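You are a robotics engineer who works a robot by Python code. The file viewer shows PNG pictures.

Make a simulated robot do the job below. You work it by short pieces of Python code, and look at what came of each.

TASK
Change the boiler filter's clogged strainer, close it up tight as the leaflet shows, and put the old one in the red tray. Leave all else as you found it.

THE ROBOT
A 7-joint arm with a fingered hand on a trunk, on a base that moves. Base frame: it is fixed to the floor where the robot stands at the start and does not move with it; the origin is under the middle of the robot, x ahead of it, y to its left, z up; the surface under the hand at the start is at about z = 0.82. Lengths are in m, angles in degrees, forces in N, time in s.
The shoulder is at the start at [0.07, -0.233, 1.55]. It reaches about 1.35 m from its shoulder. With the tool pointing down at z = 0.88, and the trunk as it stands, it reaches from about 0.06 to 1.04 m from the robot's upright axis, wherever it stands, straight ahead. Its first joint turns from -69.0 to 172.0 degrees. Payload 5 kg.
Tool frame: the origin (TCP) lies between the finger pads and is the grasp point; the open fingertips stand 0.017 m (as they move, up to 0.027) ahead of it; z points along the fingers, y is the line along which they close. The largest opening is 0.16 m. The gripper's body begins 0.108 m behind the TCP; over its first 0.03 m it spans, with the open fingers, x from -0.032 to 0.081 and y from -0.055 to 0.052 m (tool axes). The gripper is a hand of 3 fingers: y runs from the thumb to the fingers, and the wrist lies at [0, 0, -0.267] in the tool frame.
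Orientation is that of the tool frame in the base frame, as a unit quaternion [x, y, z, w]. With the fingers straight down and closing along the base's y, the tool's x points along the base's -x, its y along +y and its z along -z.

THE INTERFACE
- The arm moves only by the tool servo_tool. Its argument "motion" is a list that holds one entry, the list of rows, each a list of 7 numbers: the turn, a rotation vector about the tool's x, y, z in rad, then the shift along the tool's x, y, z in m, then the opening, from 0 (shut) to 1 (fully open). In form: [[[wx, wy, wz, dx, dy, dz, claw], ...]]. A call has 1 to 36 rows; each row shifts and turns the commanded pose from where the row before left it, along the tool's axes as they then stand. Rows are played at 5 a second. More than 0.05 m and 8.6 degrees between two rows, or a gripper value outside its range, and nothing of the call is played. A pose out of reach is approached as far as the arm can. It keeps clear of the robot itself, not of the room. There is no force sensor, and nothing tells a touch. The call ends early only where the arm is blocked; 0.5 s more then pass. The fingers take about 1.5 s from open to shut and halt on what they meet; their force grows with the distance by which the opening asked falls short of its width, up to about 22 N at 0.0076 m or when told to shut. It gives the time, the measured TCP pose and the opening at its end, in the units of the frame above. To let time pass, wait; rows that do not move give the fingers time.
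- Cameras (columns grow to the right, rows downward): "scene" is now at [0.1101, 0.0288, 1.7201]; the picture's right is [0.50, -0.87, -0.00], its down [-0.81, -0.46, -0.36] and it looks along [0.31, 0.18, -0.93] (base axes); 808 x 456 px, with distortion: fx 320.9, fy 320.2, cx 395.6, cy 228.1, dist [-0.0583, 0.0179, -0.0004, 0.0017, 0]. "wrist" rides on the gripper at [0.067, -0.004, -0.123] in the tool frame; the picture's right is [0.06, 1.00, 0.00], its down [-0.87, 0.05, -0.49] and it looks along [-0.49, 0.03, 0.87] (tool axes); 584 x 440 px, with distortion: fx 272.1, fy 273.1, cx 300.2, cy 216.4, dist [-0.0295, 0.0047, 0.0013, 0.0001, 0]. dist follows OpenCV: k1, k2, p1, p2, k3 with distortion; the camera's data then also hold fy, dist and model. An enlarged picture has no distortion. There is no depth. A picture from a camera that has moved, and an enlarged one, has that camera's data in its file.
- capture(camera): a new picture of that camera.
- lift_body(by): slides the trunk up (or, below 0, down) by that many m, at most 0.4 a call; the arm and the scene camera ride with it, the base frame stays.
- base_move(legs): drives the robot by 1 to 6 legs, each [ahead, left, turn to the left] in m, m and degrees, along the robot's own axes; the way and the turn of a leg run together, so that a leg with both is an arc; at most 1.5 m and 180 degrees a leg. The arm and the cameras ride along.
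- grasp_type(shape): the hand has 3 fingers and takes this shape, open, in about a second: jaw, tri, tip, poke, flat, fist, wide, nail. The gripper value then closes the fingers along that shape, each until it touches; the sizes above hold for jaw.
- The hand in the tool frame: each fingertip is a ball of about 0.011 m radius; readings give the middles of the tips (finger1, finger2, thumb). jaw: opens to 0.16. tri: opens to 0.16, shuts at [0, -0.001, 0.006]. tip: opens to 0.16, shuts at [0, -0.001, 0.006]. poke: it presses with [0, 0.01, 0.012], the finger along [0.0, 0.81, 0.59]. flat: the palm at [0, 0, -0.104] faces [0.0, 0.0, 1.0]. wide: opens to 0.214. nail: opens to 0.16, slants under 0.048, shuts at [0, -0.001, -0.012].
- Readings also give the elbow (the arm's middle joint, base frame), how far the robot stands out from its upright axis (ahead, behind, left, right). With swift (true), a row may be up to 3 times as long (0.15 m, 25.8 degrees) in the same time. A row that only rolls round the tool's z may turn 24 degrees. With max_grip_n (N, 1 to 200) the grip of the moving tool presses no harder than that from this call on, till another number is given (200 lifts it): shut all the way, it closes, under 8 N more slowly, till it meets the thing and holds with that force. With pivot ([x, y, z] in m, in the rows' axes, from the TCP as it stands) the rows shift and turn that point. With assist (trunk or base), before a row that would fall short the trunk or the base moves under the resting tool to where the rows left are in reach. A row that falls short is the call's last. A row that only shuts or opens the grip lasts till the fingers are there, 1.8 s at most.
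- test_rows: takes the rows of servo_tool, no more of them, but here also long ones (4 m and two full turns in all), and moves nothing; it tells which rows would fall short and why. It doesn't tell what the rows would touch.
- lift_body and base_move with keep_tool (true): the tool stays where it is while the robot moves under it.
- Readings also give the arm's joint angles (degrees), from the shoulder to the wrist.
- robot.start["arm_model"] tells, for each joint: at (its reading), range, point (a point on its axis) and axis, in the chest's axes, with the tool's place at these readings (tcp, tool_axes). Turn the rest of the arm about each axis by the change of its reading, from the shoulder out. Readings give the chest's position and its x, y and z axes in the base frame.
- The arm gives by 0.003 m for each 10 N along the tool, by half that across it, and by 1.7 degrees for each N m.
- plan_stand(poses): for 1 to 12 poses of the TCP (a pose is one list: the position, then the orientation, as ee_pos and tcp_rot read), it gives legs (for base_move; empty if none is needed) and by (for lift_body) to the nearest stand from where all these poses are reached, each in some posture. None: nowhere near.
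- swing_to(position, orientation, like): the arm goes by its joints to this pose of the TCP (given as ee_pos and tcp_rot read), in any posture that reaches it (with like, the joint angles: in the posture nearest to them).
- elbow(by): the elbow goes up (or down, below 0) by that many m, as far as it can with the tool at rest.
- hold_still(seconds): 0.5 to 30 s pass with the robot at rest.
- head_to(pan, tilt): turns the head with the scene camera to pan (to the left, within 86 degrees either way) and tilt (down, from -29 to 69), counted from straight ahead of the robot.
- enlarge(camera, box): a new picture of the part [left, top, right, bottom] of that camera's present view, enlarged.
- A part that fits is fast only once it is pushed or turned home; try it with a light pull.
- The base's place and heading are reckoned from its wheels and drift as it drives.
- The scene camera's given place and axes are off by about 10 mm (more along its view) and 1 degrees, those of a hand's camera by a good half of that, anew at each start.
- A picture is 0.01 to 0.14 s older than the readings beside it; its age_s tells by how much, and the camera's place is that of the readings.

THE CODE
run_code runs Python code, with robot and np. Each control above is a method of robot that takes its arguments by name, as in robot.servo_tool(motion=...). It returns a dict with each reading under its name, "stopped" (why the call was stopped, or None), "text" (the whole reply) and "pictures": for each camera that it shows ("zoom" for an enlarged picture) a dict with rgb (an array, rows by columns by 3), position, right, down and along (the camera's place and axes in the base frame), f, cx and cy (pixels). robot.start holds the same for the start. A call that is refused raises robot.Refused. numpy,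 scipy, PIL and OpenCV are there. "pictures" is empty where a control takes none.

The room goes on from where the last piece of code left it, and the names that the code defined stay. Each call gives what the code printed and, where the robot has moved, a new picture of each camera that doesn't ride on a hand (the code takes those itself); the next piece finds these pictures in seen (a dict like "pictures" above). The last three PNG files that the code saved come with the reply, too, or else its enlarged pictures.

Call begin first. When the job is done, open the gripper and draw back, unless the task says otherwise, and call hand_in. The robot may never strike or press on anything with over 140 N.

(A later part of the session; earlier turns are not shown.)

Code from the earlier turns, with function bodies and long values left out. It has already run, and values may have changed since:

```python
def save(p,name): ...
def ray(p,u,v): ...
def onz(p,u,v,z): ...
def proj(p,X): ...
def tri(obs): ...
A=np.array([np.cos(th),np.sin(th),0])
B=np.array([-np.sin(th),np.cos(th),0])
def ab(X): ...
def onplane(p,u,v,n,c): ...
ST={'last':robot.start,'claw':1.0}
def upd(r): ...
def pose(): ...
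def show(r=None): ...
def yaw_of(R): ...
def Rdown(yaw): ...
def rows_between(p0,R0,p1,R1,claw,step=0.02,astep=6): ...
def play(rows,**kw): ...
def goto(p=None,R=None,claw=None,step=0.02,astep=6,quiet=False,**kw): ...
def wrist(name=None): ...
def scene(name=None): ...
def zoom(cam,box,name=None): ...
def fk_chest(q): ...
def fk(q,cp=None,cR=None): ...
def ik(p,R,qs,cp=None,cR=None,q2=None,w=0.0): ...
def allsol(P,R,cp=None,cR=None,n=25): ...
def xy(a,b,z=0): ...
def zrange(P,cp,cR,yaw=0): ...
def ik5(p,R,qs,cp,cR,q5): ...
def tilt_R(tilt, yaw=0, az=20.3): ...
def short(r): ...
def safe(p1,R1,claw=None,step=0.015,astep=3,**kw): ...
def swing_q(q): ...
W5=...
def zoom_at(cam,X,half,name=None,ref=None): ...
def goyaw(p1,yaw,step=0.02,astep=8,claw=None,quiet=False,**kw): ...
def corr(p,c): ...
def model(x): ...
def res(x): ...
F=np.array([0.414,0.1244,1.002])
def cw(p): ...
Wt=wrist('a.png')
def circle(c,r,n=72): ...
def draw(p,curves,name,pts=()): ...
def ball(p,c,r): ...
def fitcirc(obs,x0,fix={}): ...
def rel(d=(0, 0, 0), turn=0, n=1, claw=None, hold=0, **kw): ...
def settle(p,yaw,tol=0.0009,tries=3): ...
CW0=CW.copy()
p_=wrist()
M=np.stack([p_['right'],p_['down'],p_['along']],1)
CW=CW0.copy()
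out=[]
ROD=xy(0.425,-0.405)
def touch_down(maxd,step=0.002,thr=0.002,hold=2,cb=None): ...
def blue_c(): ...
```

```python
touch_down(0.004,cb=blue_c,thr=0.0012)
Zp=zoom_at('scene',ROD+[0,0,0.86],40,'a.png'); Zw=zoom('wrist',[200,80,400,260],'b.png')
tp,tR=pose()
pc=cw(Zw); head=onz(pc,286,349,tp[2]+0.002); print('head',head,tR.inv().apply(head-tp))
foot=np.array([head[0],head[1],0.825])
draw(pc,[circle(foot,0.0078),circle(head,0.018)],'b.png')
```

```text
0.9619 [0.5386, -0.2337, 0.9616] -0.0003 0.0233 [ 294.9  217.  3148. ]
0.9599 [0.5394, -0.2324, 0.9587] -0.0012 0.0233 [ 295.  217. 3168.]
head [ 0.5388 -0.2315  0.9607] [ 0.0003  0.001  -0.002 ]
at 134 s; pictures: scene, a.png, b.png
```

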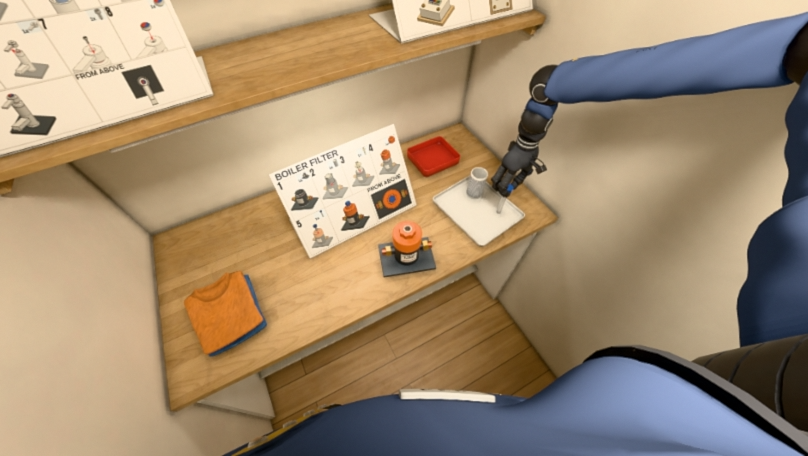

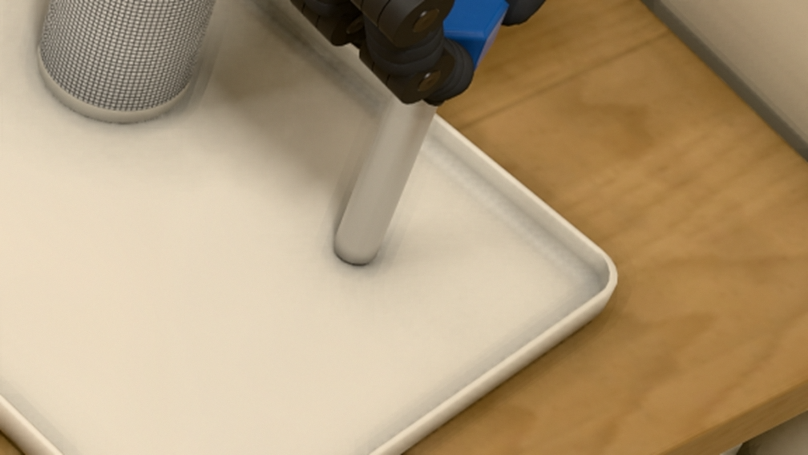

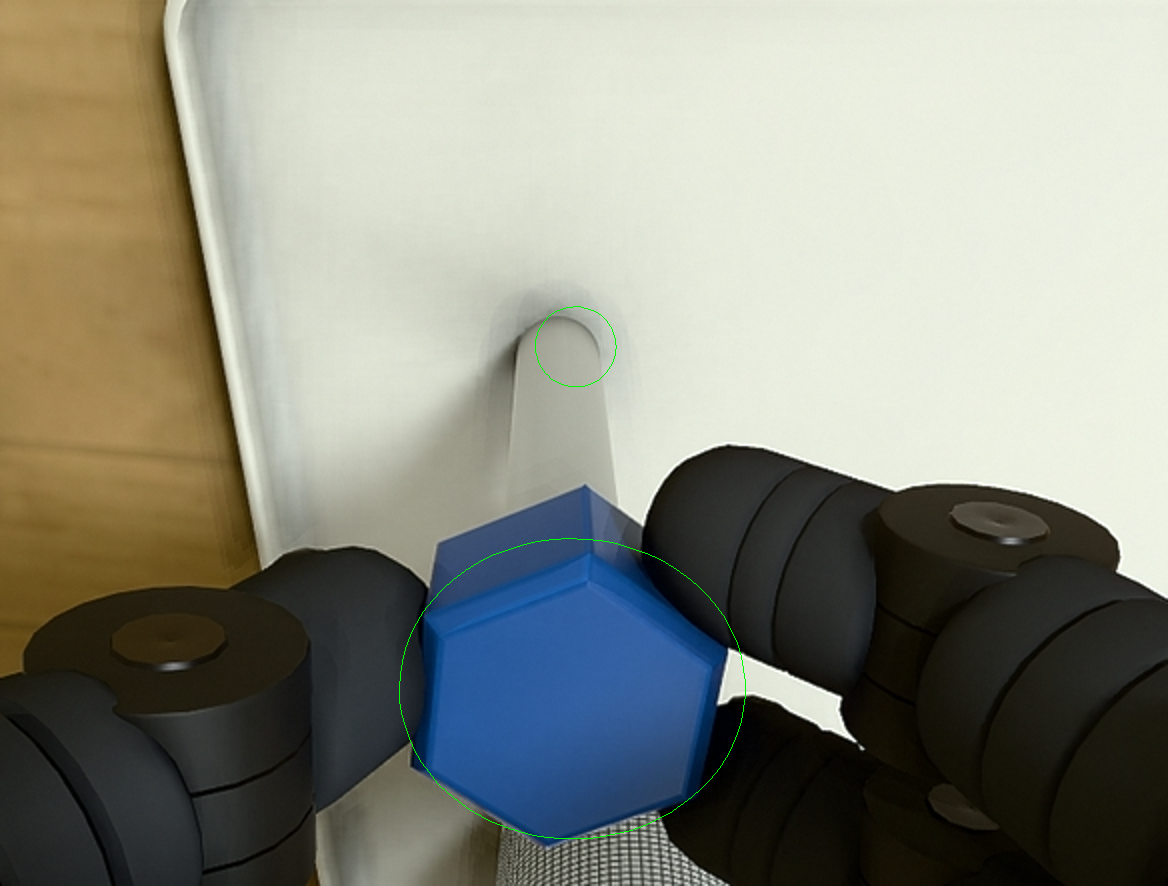

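```python
touch_down(0.0075,step=0.0015,cb=blue_c,thr=0.0019)
Zp=zoom_at('scene',ROD+[0,0,0.86],40,'a.png'); Zw=zoom('wrist',[200,80,400,260],'b.png')
```

```text
0.9572 [0.5397, -0.2323, 0.9583] 0.0011 0.0234 [ 295.   217.1 3176. ]
0.9557 [0.5409, -0.2324, 0.9582] 0.0025 0.0238 [ 294.7  217.3 3121. ]
at 135 s; pictures: scene, a.png, b.png
```

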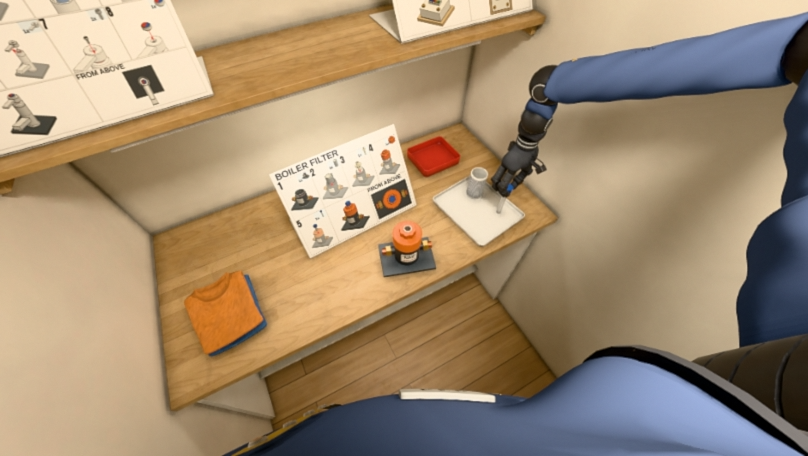

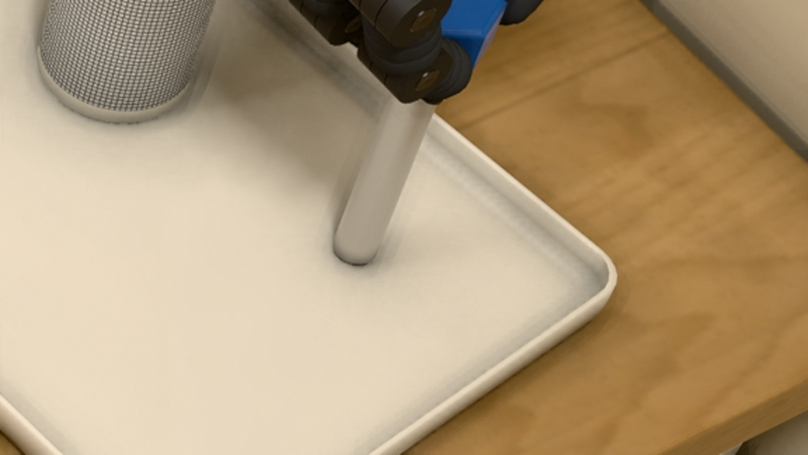

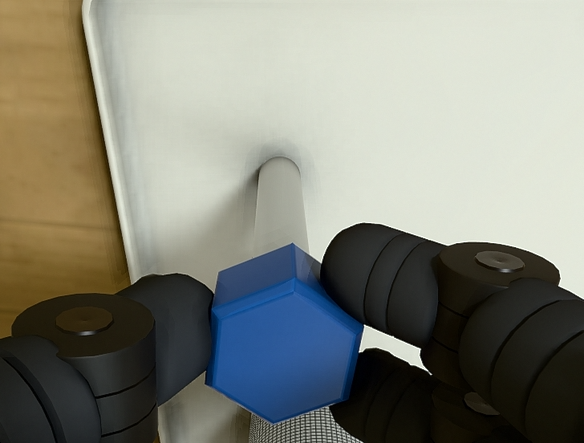

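```python
rel(-0.002*B+0.0005*A+[0,0,0.0018],hold=2); show()
for c in [0.14,0.17,0.2,0.23]:
    r=rel(claw=c,hold=1); print(r['ee_pos'],r['finger_gap'],blue_c())
robot.hold_still(seconds=1.0)
print(blue_c())
Zp=zoom_at('scene',ROD+[0,0,0.89],60,'a.png'); Zw=zoom('wrist',[200,80,400,260],'b.png')
```

```text
t 135.6 pos [0.5413, -0.2337, 0.9586] ab [ 0.4266 -0.407   0.9586] z [ 0.0016  0.0023 -1.    ] yaw 19.8 gap 0.0238 
   q [93.1, 51.5, -124.9, 88.4, -57.4, 2.4, 17.3] elbow [0.2142, -0.4027, 1.5517] stopped None
[0.5413, -0.2338, 0.9589] 0.0242 [ 294.9  216.5 3172. ]
[0.5416, -0.2338, 0.9581] 0.0267 [ 294.4  217.4 3265. ]
[0.5416, -0.2337, 0.9581] 0.0319 [ 294.9  217.  3322. ]
[0.5416, -0.2338, 0.9581] 0.0359 [ 295.   216.7 3285. ]
[ 295.   216.7 3302. ]
at 140 s; pictures: scene, a.png, b.png
```

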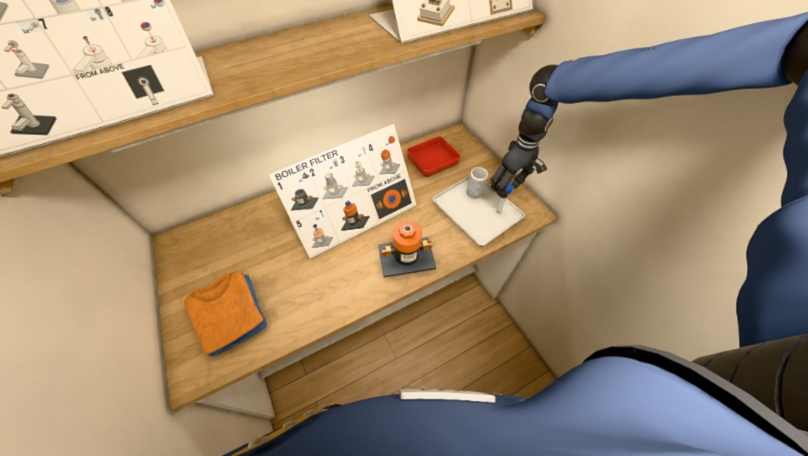

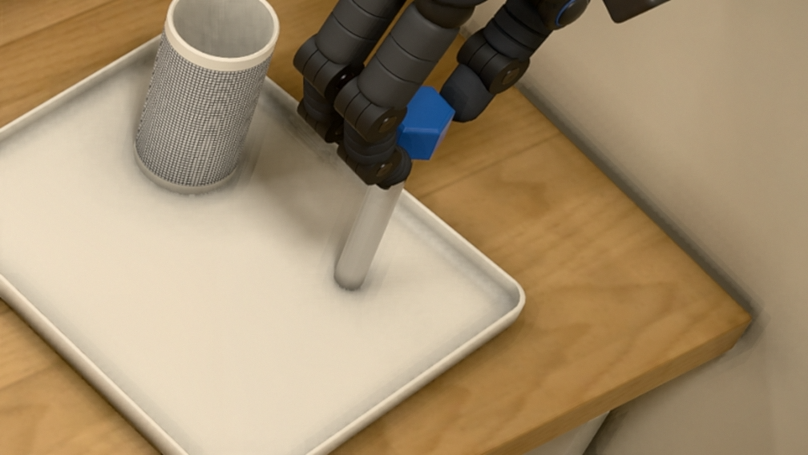

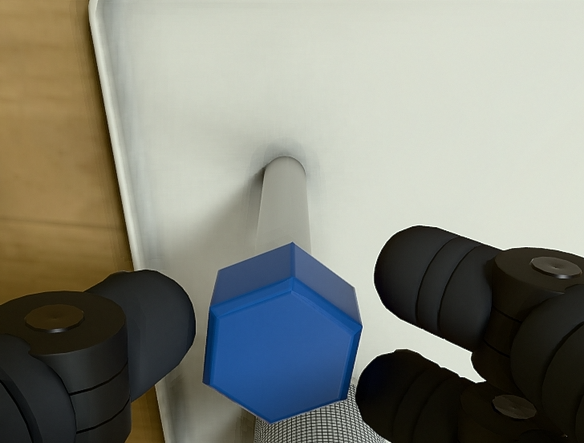

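```python
RODP=np.array([0.5416,-0.2338,0.958]); RODYAW=19.8
rel(claw=0.36,hold=1)
rel((0,0,0.04),n=4); rel((0,0,0.07),n=4,hold=1); show()
goyaw([F[0],F[1],1.07],-60,claw=0.72)
Zc0=zoom('wrist',[200,60,400,260],'a.png'); Zc0['tcp']=pose()
goyaw([F[0],F[1],0.99],-60,step=0.012); settle([F[0],F[1],0.99],-60)
goyaw([F[0],F[1],0.952],-60,step=0.008); settle([F[0],F[1],0.952],-60)
zoom('scene',[335,195,485,280],'b.png'); wrist('c.png');
```

```text
t 143.3 pos [0.5417, -0.2358, 1.0686] ab [ 0.4262 -0.4091  1.0686] z [ 0.002   0.0003 -1.    ] yaw 19.8 gap 0.0571 
   q [102.6, 54.1, -124.4, 93.9, -65.2, 5.3, 19.0] elbow [0.1943, -0.4209, 1.6071] stopped None
t 147.8 pos [0.4121, 0.1256, 1.0698] ab [ 0.4301 -0.0252  1.0698] z [-0.0003 -0.0045 -1.    ] yaw -59.7 gap 0.1135 
   q [93.1, 33.7, -110.1, 116.3, -72.6, -5.9, 140.9] elbow [0.3266, -0.2654, 1.5656] stopped None
t 149.6 pos [0.4147, 0.1242, 0.9897] ab [ 0.432  -0.0274  0.9897] z [-0.0025  0.0037 -1.    ] yaw -60.2 gap 0.1135 
   q [87.4, 32.8, -112.9, 111.8, -68.0, -11.0, 137.4] elbow [0.3333, -0.2577, 1.5121] stopped None
t 150.2 pos [0.4146, 0.1244, 0.99] ab [ 0.432  -0.0272  0.99  ] z [-0.0025  0.0037 -1.    ] yaw -60.2 gap 0.1135 
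   q [87.4, 32.9, -112.9, 111.8, -67.9, -11.0, 137.4] elbow [0.3333, -0.2577, 1.5121] stopped None
t 151.6 pos [0.414, 0.1255, 0.9527] ab [ 0.4318 -0.0259  0.9527] z [-0.0025  0.0037 -1.    ] yaw -60.2 gap 0.1135 
   q [85.0, 32.0, -114.3, 109.3, -65.6, -12.8, 135.6] elbow [0.333, -0.251, 1.4941] stopped None
t 155.4 pos [0.4136, 0.1242, 0.9516] ab [ 0.431  -0.027   0.9516] z [ 0.  0. -1.] yaw -60.2 gap 0.1135 
   q [84.9, 31.8, -114.2, 109.3, -65.9, -13.2, 135.8] elbow [0.3361, -0.2522, 1.4928] stopped None
at 155 s; pictures: scene, a.png, b.png, c.png
```

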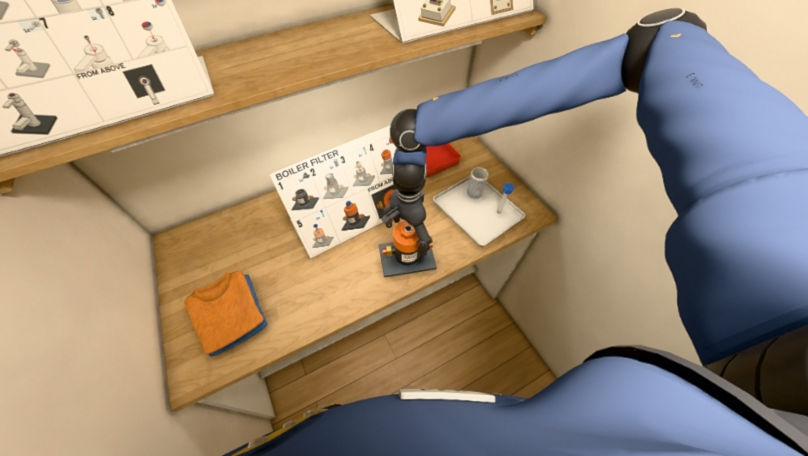

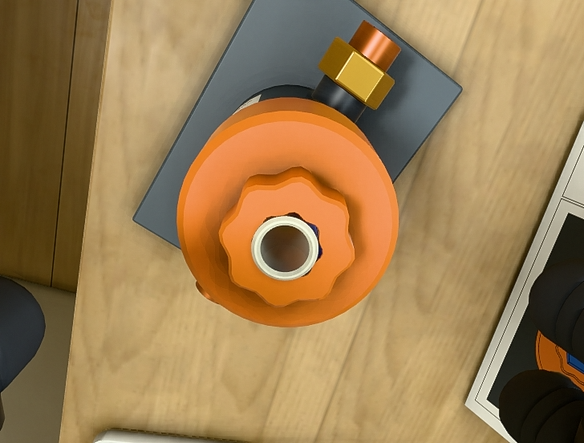

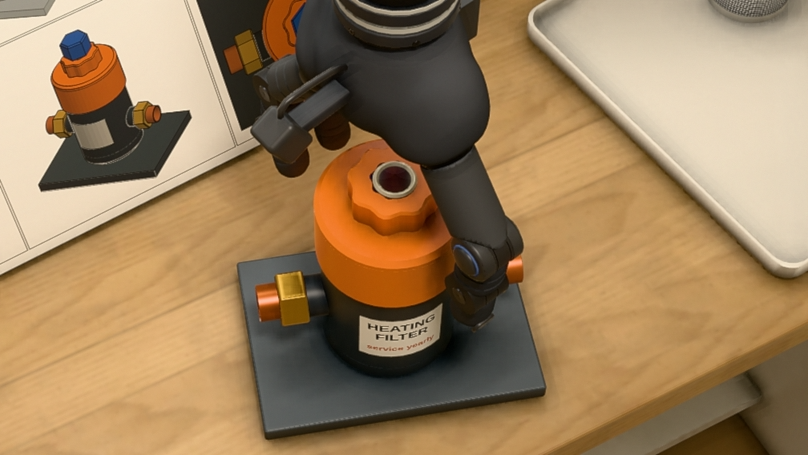

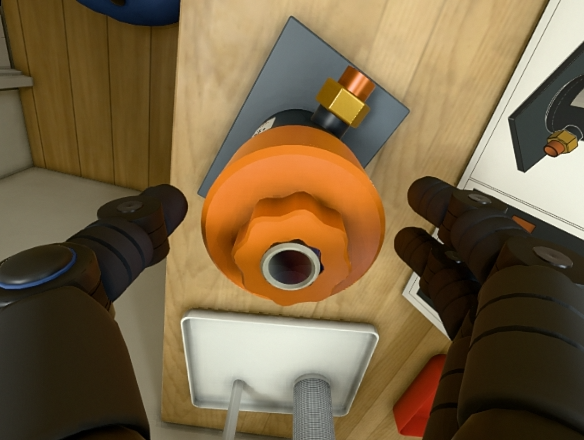

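```python
r=rel(claw=0.0,hold=2); show(r); print(r['fingertips'])
C0=wrist('a.png'); C0['tcp']=pose()
for i in range(3):
    r=rel(turn=10,n=3,hold=2); show(r)
C1=wrist('b.png'); zoom('scene',[335,195,485,280],'c.png');
```

```text
t 158.0 pos [0.4136, 0.124, 0.9511] ab [ 0.4309 -0.0272  0.9511] z [ 0.0027  0.0007 -1.    ] yaw -60.2 gap 0.076 
   q [84.9, 31.9, -114.3, 109.3, -65.8, -13.3, 135.7] elbow [0.3361, -0.2522, 1.4928] stopped None
[[0.0149, 0.0473, 0.0056], [-0.0154, 0.0472, 0.0068], [0.0001, -0.0521, 0.0041]]
t 159.1 pos [0.4133, 0.124, 0.9511] ab [ 0.4306 -0.0271  0.9511] z [ 0.0054 -0.0026 -1.    ] yaw -50.7 gap 0.0759 
   q [85.3, 31.6, -114.9, 109.4, -65.6, -13.2, 126.7] elbow [0.3357, -0.2461, 1.4945] stopped None
t 160.3 pos [0.4132, 0.124, 0.9513] ab [ 0.4306 -0.0271  0.9513] z [ 0.0019 -0.0007 -1.    ] yaw -40.1 gap 0.076 
   q [87.0, 31.4, -116.4, 110.0, -64.4, -12.0, 116.8] elbow [0.3357, -0.247, 1.5036] stopped None
t 161.5 pos [0.4132, 0.124, 0.9514] ab [ 0.4306 -0.0271  0.9514] z [-0.0019  0.0005 -1.    ] yaw -30.0 gap 0.076 
   q [87.5, 31.2, -117.1, 109.9, -63.9, -11.6, 106.8] elbow [0.3395, -0.2454, 1.5048] stopped None
at 162 s; pictures: scene, a.png, b.png, c.png
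```

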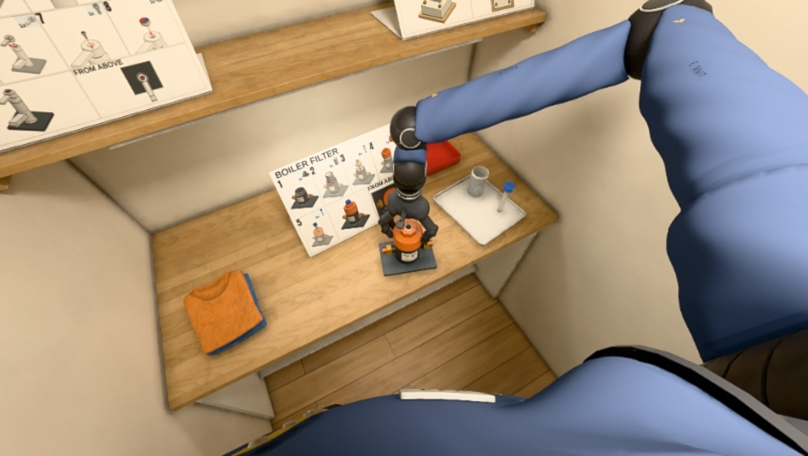

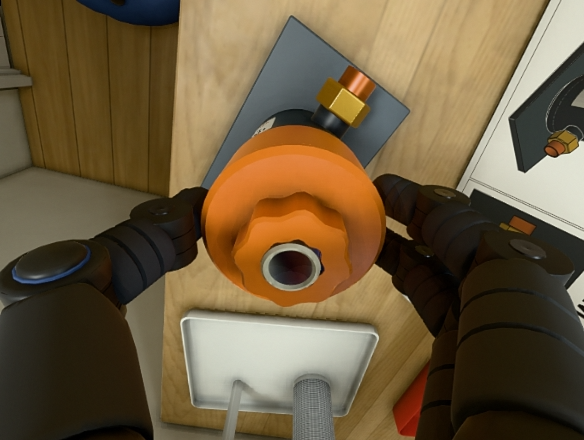

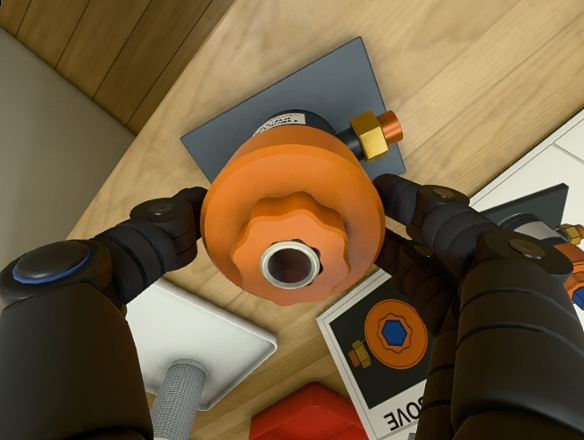

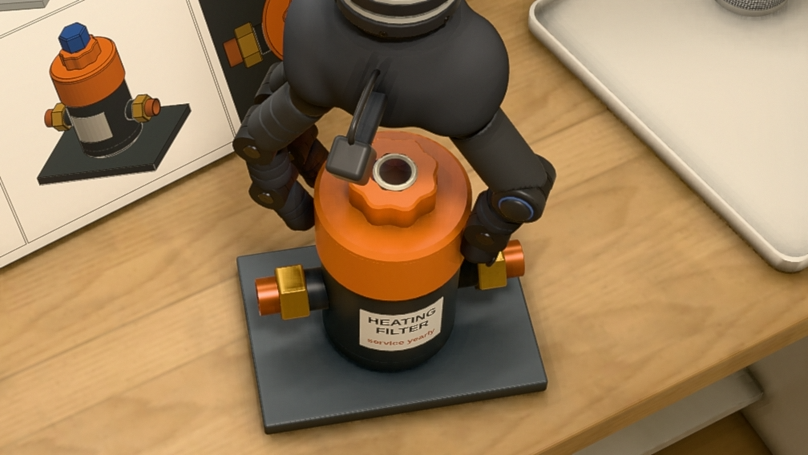

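```python
zc=0.9512
rel((0,0,0.001)); zc+=0.001
for i in range(9):
    r=rel((0,0,0.0004),turn=30,n=5,hold=1); zc+=0.0004
    print(ST['yaw'],round(yaw_of(pose()[1].as_matrix()),1),round(zc,4),r['ee_pos'],r['finger_gap'],r['joint angles'][6],r['stopped'])
    if r['stopped']: break
C2=wrist('b.png'); zoom('scene',[335,195,485,280],'c.png');
```

```text
0 0.2 0.9526 [0.4136, 0.1251, 0.9511] 0.076 76.9 None
30 30.0 0.953 [0.4133, 0.1246, 0.9515] 0.076 48.2 None
60 59.8 0.9534 [0.4128, 0.1234, 0.953] 0.076 18.3 None
90 89.8 0.9538 [0.4132, 0.123, 0.9533] 0.076 -11.5 None
120 120.1 0.9542 [0.415, 0.1228, 0.9544] 0.0759 -41.1 None
150 149.9 0.9546 [0.4155, 0.1231, 0.9548] 0.076 -70.6 None
180 179.7 0.955 [0.4159, 0.1233, 0.954] 0.076 -100.4 None
210 -150.2 0.9554 [0.415, 0.1242, 0.9547] 0.0759 -130.7 None
240 -120.3 0.9558 [0.4149, 0.1246, 0.9551] 0.076 -159.8 None
at 174 s; pictures: scene, b.png, c.png
```

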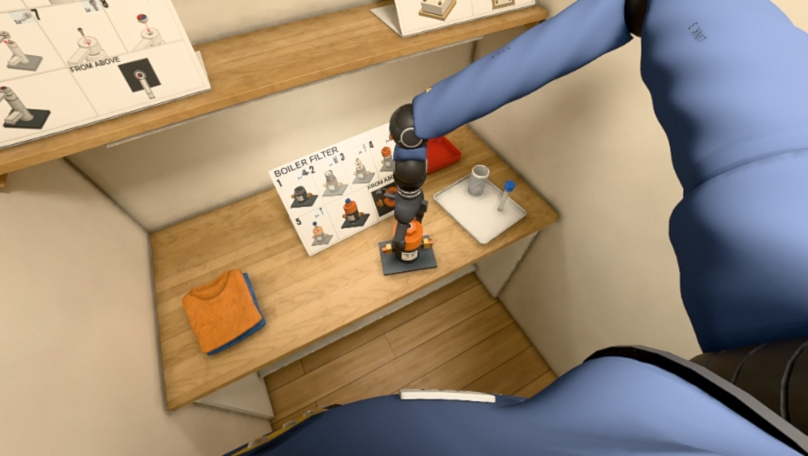

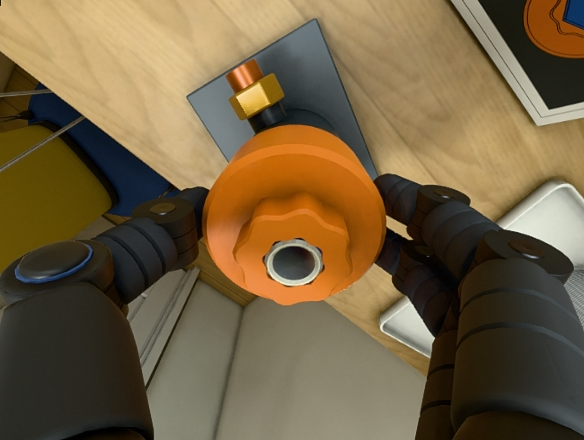

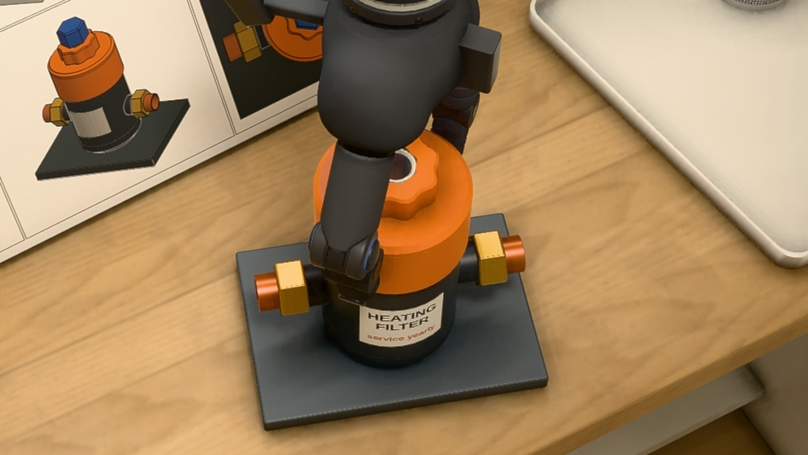

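```python
for i in range(2):
    r=rel((0,0,0.002),hold=2); print(r['ee_pos'],r['finger_gap'],r['fingertips'])
C2=wrist('b.png');
```

```text
[0.4161, 0.1254, 0.9555] 0.076 [[0.0149, 0.0473, 0.0056], [-0.0157, 0.048, 0.0058], [0.0002, -0.0509, 0.0048]]
[0.4161, 0.1254, 0.9557] 0.076 [[0.0149, 0.0473, 0.0056], [-0.0157, 0.048, 0.0058], [0.0002, -0.0509, 0.0048]]
at 176 s; pictures: scene, b.png
```

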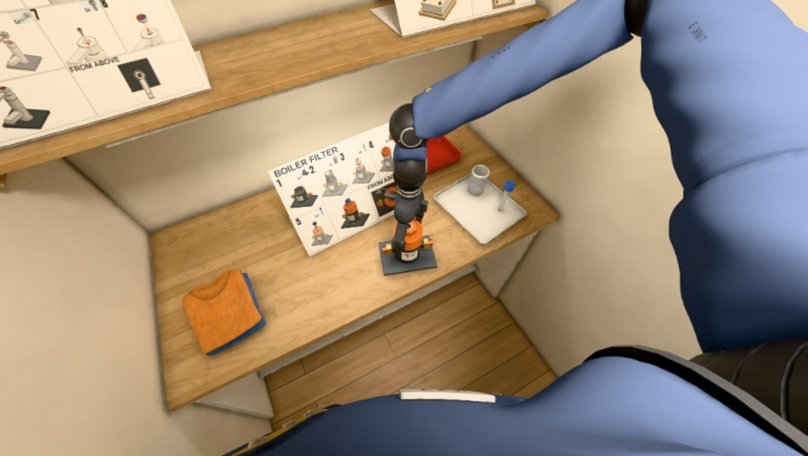

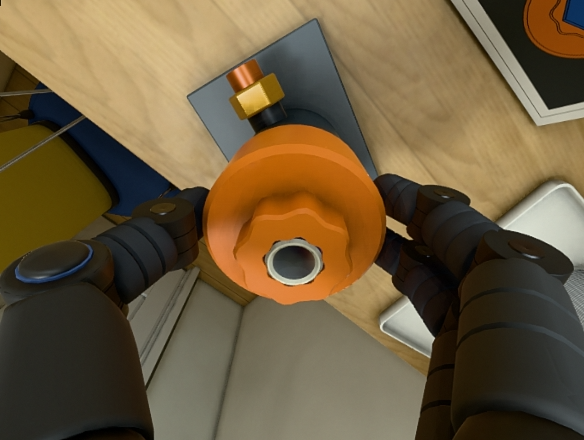

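```python
rel((0,0,-0.004),hold=1)
rel(claw=0.68,hold=1)
goyaw([F[0],F[1],0.955],-75,astep=8); settle([F[0],F[1],0.955],-75)
r=rel(claw=0.0,hold=2); show(r); C3=wrist('a.png')
zc=r['ee_pos'][2]; total=300
rel((0,0,0.0025)); zc+=0.0025
for i in range(16):
    r=rel((0,0,0.00025),turn=20,n=4,hold=1); zc+=0.00025; total+=20
    print(total,round(yaw_of(pose()[1].as_matrix()),1),round(zc,4),r['ee_pos'],round(zc-r['ee_pos'][2],4),r['finger_gap'],r['joint angles'][6],r['stopped'])
    if r['stopped'] or zc-r['ee_pos'][2]<0.0004: break
C2=wrist('b.png'); zoom('scene',[335,195,485,280],'c.png');
```

```text
t 186.7 pos [0.4146, 0.1222, 0.9574] ab [ 0.4312 -0.0292  0.9574] z [-0.0056 -0.0007 -1.    ] yaw -74.9 gap 0.1076 
   q [82.7, 33.8, -108.2, 110.2, -71.2, -13.3, 150.2] elbow [0.3237, -0.265, 1.4592] stopped None
t 188.6 pos [0.4137, 0.1241, 0.9553] ab [ 0.4311 -0.0271  0.9553] z [ 0.0016 -0.0012 -1.    ] yaw -75.4 gap 0.1076 
   q [82.8, 33.4, -108.8, 110.3, -70.6, -14.0, 150.9] elbow [0.3274, -0.262, 1.4617] stopped None
t 190.7 pos [0.4139, 0.1242, 0.9549] ab [ 0.4313 -0.0271  0.9549] z [ 0.0016 -0.0012 -1.    ] yaw -75.3 gap 0.0762 
   q [82.7, 33.4, -108.8, 110.3, -70.6, -14.0, 150.8] elbow [0.3274, -0.262, 1.4617] stopped None
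320 -55.2 0.9576 [0.4137, 0.1239, 0.9553] 0.0023 0.0761 131.1 None
340 -35.4 0.9579 [0.4138, 0.123, 0.955] 0.0029 0.0762 111.5 None
360 -15.3 0.9581 [0.4137, 0.1227, 0.9552] 0.0029 0.0761 91.8 None
380 4.9 0.9584 [0.4138, 0.1225, 0.9554] 0.003 0.0761 72.2 None
400 24.7 0.9586 [0.4136, 0.1239, 0.9567] 0.0019 0.0761 53.0 None
420 44.9 0.9589 [0.4136, 0.124, 0.9571] 0.0018 0.0761 33.5 None
440 65.0 0.9591 [0.4147, 0.1234, 0.9555] 0.0036 0.0761 13.8 None
460 84.7 0.9594 [0.4149, 0.1233, 0.9558] 0.0036 0.0761 -5.6 None
480 105.0 0.9596 [0.4148, 0.1233, 0.9583] 0.0013 0.0761 -25.8 None
500 124.8 0.9599 [0.415, 0.1234, 0.9585] 0.0014 0.0761 -45.7 None
520 144.7 0.9601 [0.4152, 0.1235, 0.9587] 0.0014 0.0761 -65.0 None
540 164.9 0.9604 [0.4155, 0.1247, 0.9583] 0.0021 0.0761 -85.2 None
560 -175.2 0.9606 [0.4156, 0.125, 0.9585] 0.0021 0.0759 -105.4 None
580 -155.2 0.9609 [0.4154, 0.1251, 0.9588] 0.0021 0.0759 -125.0 None
600 -135.0 0.9611 [0.4153, 0.123, 0.9592] 0.0019 0.076 -144.6 None
620 -115.2 0.9614 [0.415, 0.1231, 0.9595] 0.0019 0.076 -163.6 None
at 210 s; pictures: scene, a.png, b.png, c.png
```

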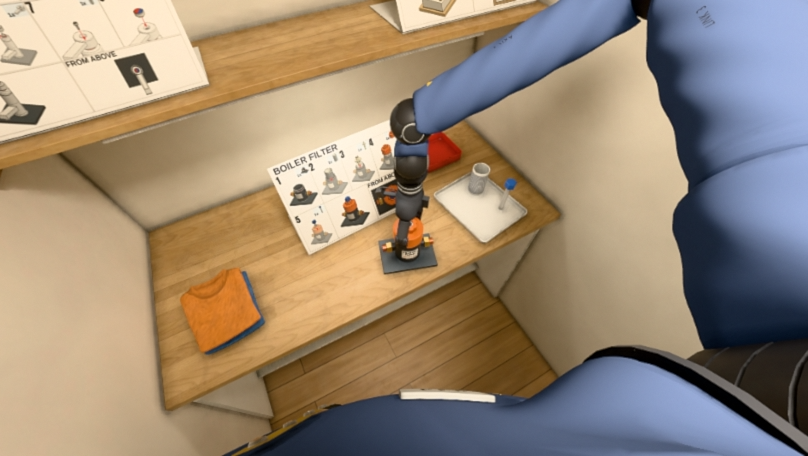

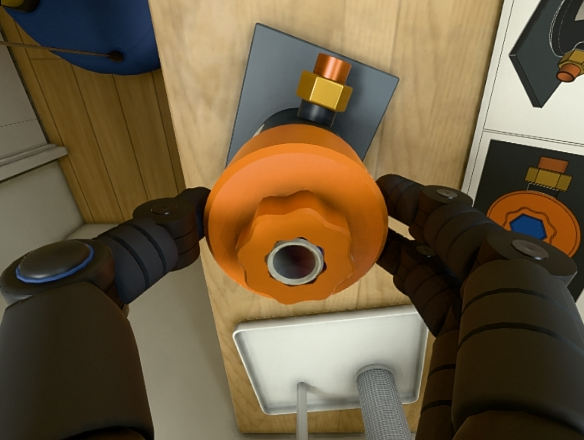

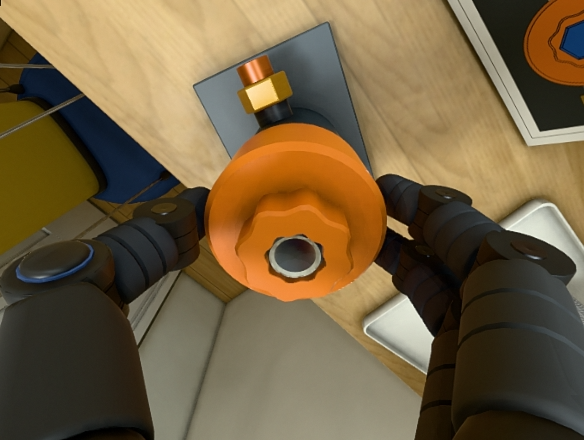

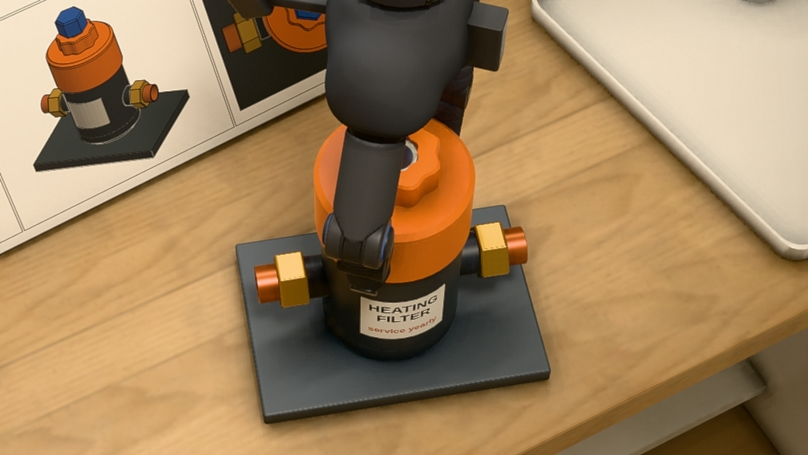

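```python
r=rel((0,0,0.002),hold=2); print(r['ee_pos'],r['chest position'])
if r['ee_pos'][2]<0.9615:
    rel((0,0,-0.004),hold=1)
    rel(claw=0.68,hold=1)
    goyaw([F[0],F[1],0.959],-75,astep=8); settle([F[0],F[1],0.959],-75)
    r=rel(claw=0.0,hold=2); show(r); C3=wrist('a.png')
    zc=r['ee_pos'][2]
    rel((0,0,0.003)); zc+=0.003
    for i in range(16):
        r=rel((0,0,0.00027),turn=20,n=4,hold=1); zc+=0.00027; total+=20
        print(total,round(yaw_of(pose()[1].as_matrix()),1),round(zc,4),r['ee_pos'],round(zc-r['ee_pos'][2],4),r['finger_gap'],r['joint angles'][6],r['stopped'])
        if r['stopped'] or zc-r['ee_pos'][2]<0.0006: break
C2=wrist('b.png'); zoom('scene',[335,195,485,280],'c.png');
```

```text
[0.4149, 0.125, 0.9603] [-0.2174, 0.2464, 1.5307]
t 222.6 pos [0.4141, 0.1254, 0.9571] ab [ 0.4319 -0.0261  0.9571] z [ 0.0072 -0.0005 -1.    ] yaw -75.3 gap 0.108 
   q [82.3, 34.0, -107.1, 110.9, -72.1, -14.2, 151.0] elbow [0.3228, -0.2675, 1.4541] stopped None
t 226.3 pos [0.4127, 0.1267, 0.9577] ab [ 0.431  -0.0243  0.9577] z [ 0.0039 -0.008  -1.    ] yaw -74.7 gap 0.108 
   q [82.4, 33.6, -107.1, 110.9, -72.5, -14.0, 150.9] elbow [0.3261, -0.2661, 1.459] stopped None
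t 228.6 pos [0.413, 0.1264, 0.9576] ab [ 0.4312 -0.0247  0.9576] z [ 0.0023 -0.0068 -1.    ] yaw -74.6 gap 0.0764 
   q [82.4, 33.6, -107.1, 110.9, -72.5, -14.0, 150.8] elbow [0.3203, -0.2642, 1.459] stopped None
640 -54.9 0.9609 [0.4115, 0.1244, 0.9595] 0.0014 0.077 131.1 None
660 -34.9 0.9611 [0.4117, 0.124, 0.9597] 0.0014 0.077 111.5 None
680 -14.9 0.9614 [0.4133, 0.1238, 0.96] 0.0014 0.077 91.3 None
700 4.9 0.9617 [0.4134, 0.1236, 0.9603] 0.0014 0.0767 71.7 None
720 25.0 0.9619 [0.4136, 0.1235, 0.9605] 0.0014 0.0767 52.7 None
740 44.8 0.9622 [0.4135, 0.1243, 0.9598] 0.0024 0.0767 33.1 None
760 65.1 0.9625 [0.4136, 0.124, 0.9599] 0.0026 0.0767 13.9 None
780 84.7 0.9628 [0.414, 0.1238, 0.9602] 0.0026 0.0767 -5.4 None
800 104.5 0.963 [0.4145, 0.1234, 0.9619] 0.0011 0.0767 -24.1 None
820 124.8 0.9633 [0.4142, 0.1237, 0.9622] 0.0011 0.0767 -44.1 None
840 145.1 0.9636 [0.413, 0.1232, 0.9613] 0.0023 0.077 -63.9 None
860 164.8 0.9638 [0.4135, 0.1243, 0.9608] 0.003 0.0766 -83.7 None
880 -175.1 0.9641 [0.4132, 0.1257, 0.9619] 0.0022 0.0766 -104.3 None
900 -154.8 0.9644 [0.4129, 0.1256, 0.9623] 0.0021 0.0767 -124.3 None
920 -134.9 0.9646 [0.4113, 0.1255, 0.9675] -0.0029 0.0765 -143.3 None
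at 248 s; pictures: scene, a.png, b.png, c.png
```

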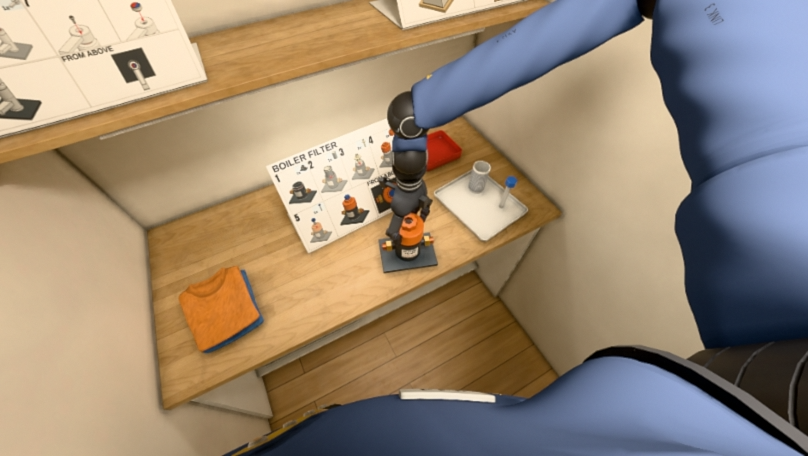

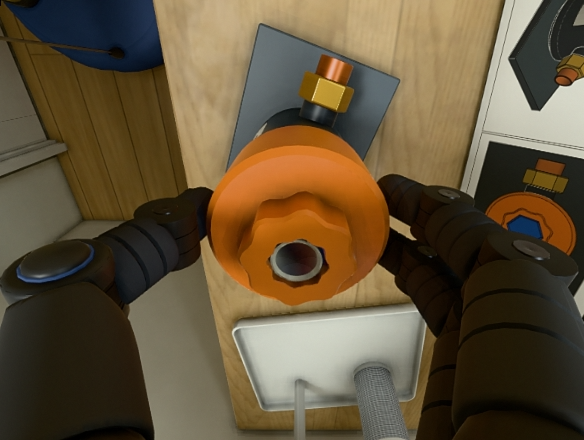

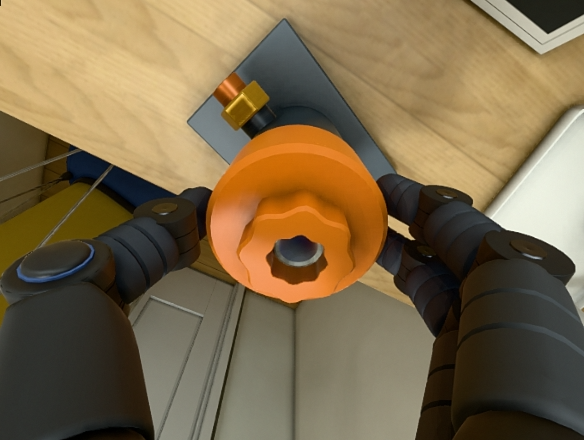

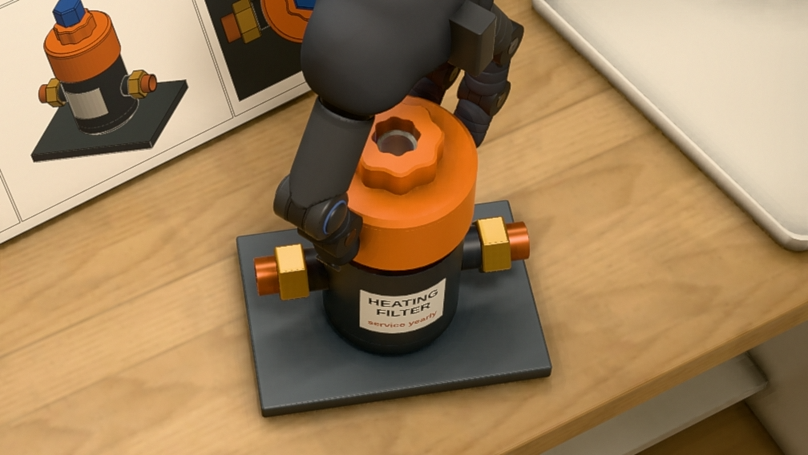

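```python
CAP_FREE_YAW=ST['yaw']; print(CAP_FREE_YAW)
p,R=pose()
r=rel((0.0015,-0.0007,0.012),n=4,hold=1); show(r)
r=rel((0,0,0.03),n=6,hold=1); show(r)
zoom('scene',[335,185,485,270],'a.png')
r=rel((0,0,0.06),n=8,hold=1); show(r)
Zk=zoom('scene',[335,175,485,260],'b.png'); Ck=wrist('c.png'); Ck['tcp']=pose()
```

```text
225
t 248.8 pos [0.414, 0.1243, 0.9795] ab [ 0.4314 -0.0271  0.9795] z [ 0.0031 -0.0074 -1.    ] yaw -135.0 gap 0.0765 
   q [99.0, 27.8, -127.0, 114.1, -57.4, -5.9, -142.9] elbow [0.3519, -0.2166, 1.5794] stopped None
t 250.4 pos [0.4138, 0.1257, 1.0103] ab [ 0.4317 -0.0257  1.0103] z [ 0.0031 -0.0074 -1.    ] yaw -135.0 gap 0.0765 
   q [101.3, 28.6, -125.9, 115.8, -59.0, -4.1, -141.9] elbow [0.3441, -0.2264, 1.5987] stopped None
t 252.4 pos [0.4127, 0.1241, 1.0695] ab [ 0.4301 -0.0268  1.0695] z [ 0.0031 -0.0074 -1.    ] yaw -135.0 gap 0.0765 
   q [105.0, 29.7, -123.7, 118.1, -61.6, -0.8, -140.6] elbow [0.3343, -0.2367, 1.6366] stopped None
at 252 s; pictures: scene, a.png, b.png, c.png
```

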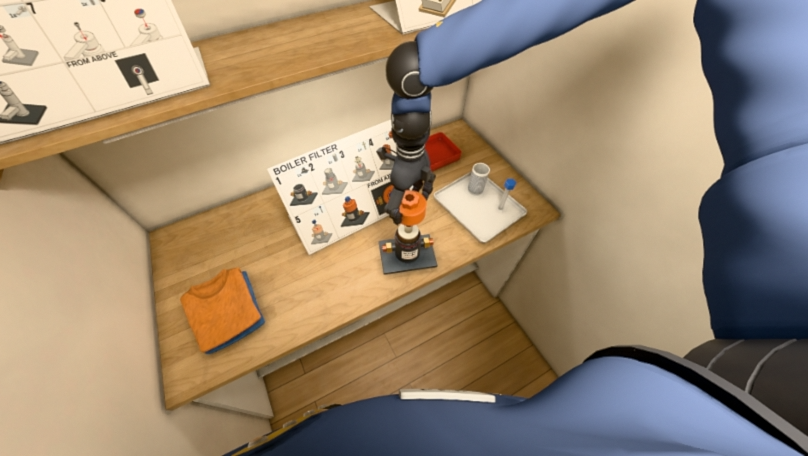

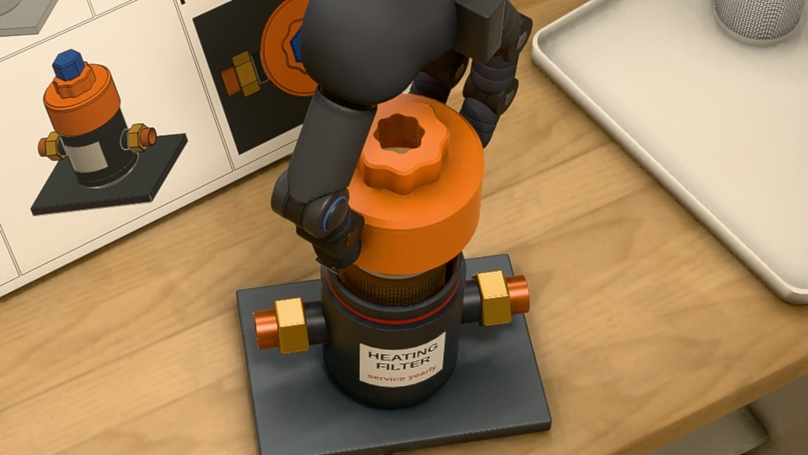

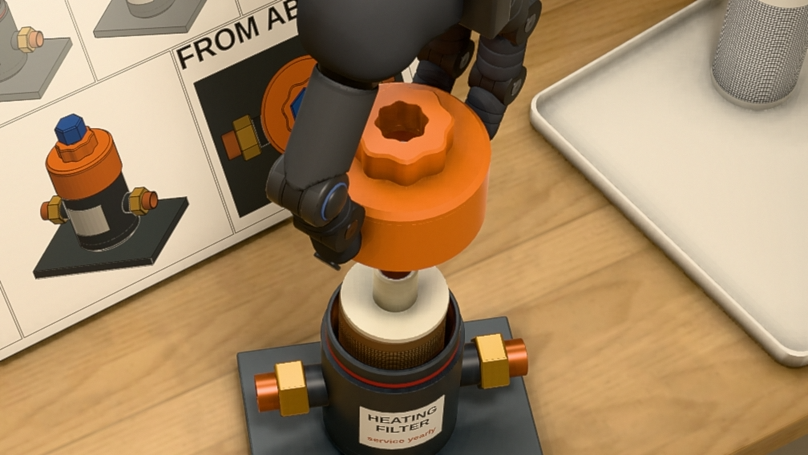

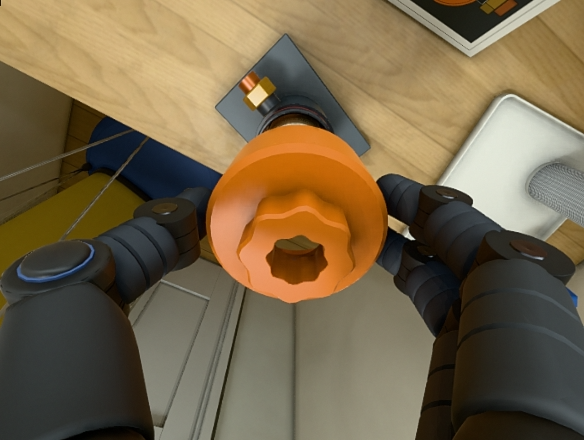

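```python
CAP=xy(0.455,0.20)
goyaw([F[0],F[1],1.08],110,quiet=True)
goyaw(CAP+[0,0,1.07],20)
p,R=pose(); print(robot.test_rows(motion=[rows_between(p,R,CAP+[0,0,0.84],Rdown(20),0.0)])['text'])
goyaw(CAP+[0,0,0.93],20,step=0.015)
goyaw(CAP+[0,0,0.868],20,step=0.01); settle(CAP+[0,0,0.868],20,tol=0.002)
zoom_at('scene',CAP+[0,0,0.86],70,'a.png'); wrist('b.png');
```

```text
t 258.9 pos [0.3589, 0.3463, 1.0674] ab [0.4568 0.2003 1.0674] z [ 0.  0. -1.] yaw 20.3 gap 0.0765 
   q [95.4, 10.2, -111.0, 112.4, -69.5, -2.8, 80.5] elbow [0.3998, -0.0489, 1.5799] stopped None
every row is in reach
fingertips at the last pose, as now bent (base frame): [[0.326, 0.386, 0.835], [0.354, 0.396, 0.836], [0.374, 0.298, 0.837]]
t 261.5 pos [0.357, 0.3463, 0.9323] ab [0.455  0.2009 0.9323] z [-0.0003  0.002  -1.    ] yaw 19.9 gap 0.0765 
   q [86.0, 8.2, -117.4, 105.0, -63.7, -11.0, 75.3] elbow [0.4032, -0.0311, 1.4823] stopped None
t 263.3 pos [0.357, 0.3437, 0.8675] ab [0.4541 0.1985 0.8675] z [ 0.002   0.0003 -1.    ] yaw 19.8 gap 0.0765 
   q [80.9, 7.3, -120.2, 99.6, -60.5, -14.4, 71.2] elbow [0.3919, -0.0195, 1.444] stopped None
t 263.9 pos [0.3568, 0.3437, 0.868] ab [0.4539 0.1986 0.868 ] z [ 0.0039  0.0007 -1.    ] yaw 19.8 gap 0.0765 
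   q [80.9, 7.3, -120.2, 99.7, -60.5, -14.4, 71.3] elbow [0.3919, -0.0195, 1.444] stopped None
at 264 s; pictures: scene, a.png, b.png
```

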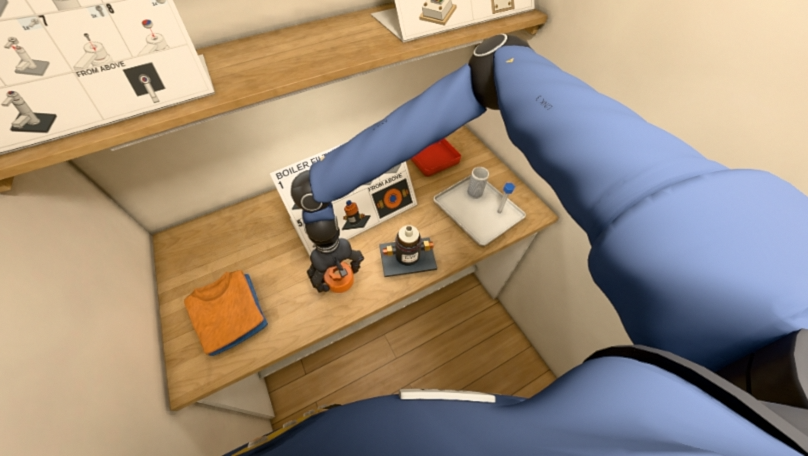

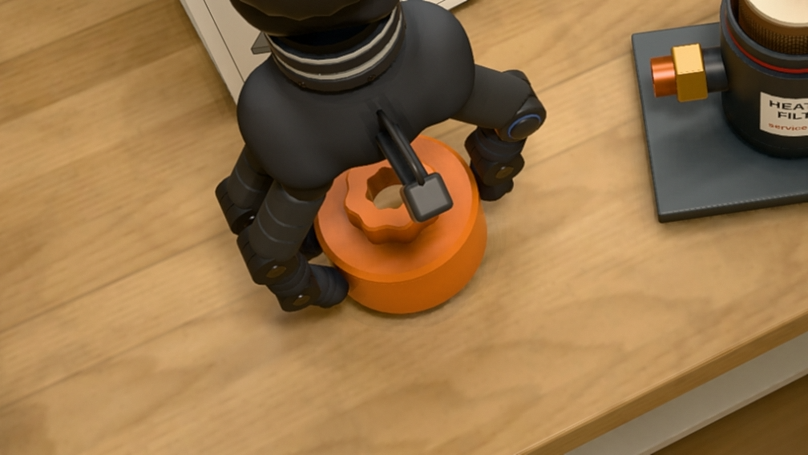

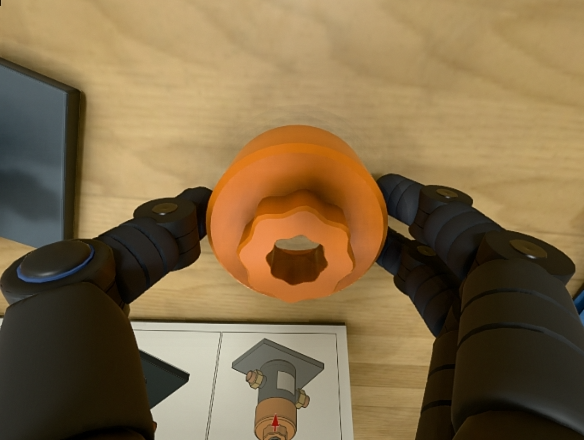

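```python
rel((0,0,-0.008),n=2,hold=1); show()
hit=touch_down(0.024,step=0.002,thr=0.0028)
print(hit)
zoom_at('scene',CAP+[0,0,0.85],60,'a.png'); wrist('b.png');
```

```text
t 264.7 pos [0.3567, 0.3445, 0.8595] ab [0.4541 0.1994 0.8595] z [ 0.0039  0.0007 -1.    ] yaw 19.8 gap 0.0765 
   q [80.3, 7.2, -120.4, 98.9, -60.1, -14.7, 70.8] elbow [0.3935, -0.0223, 1.4363] stopped None
0.8575 [0.3557, 0.3445, 0.856] -0.0015 0.0765 
0.8555 [0.356, 0.344, 0.8565] 0.001 0.0765 
0.8535 [0.3563, 0.3439, 0.8544] 0.0009 0.0765 
0.8515 [0.3565, 0.3433, 0.853] 0.0015 0.0765 
0.8495 [0.357, 0.3429, 0.8487] -0.0008 0.0765 
0.8475 [0.3576, 0.3434, 0.8479] 0.0004 0.0764 
0.8455 [0.3575, 0.3435, 0.8478] 0.0023 0.0763 
0.8435 [0.3576, 0.3436, 0.8474] 0.0039 0.0763 
True
at 270 s; pictures: scene, a.png, b.png
```

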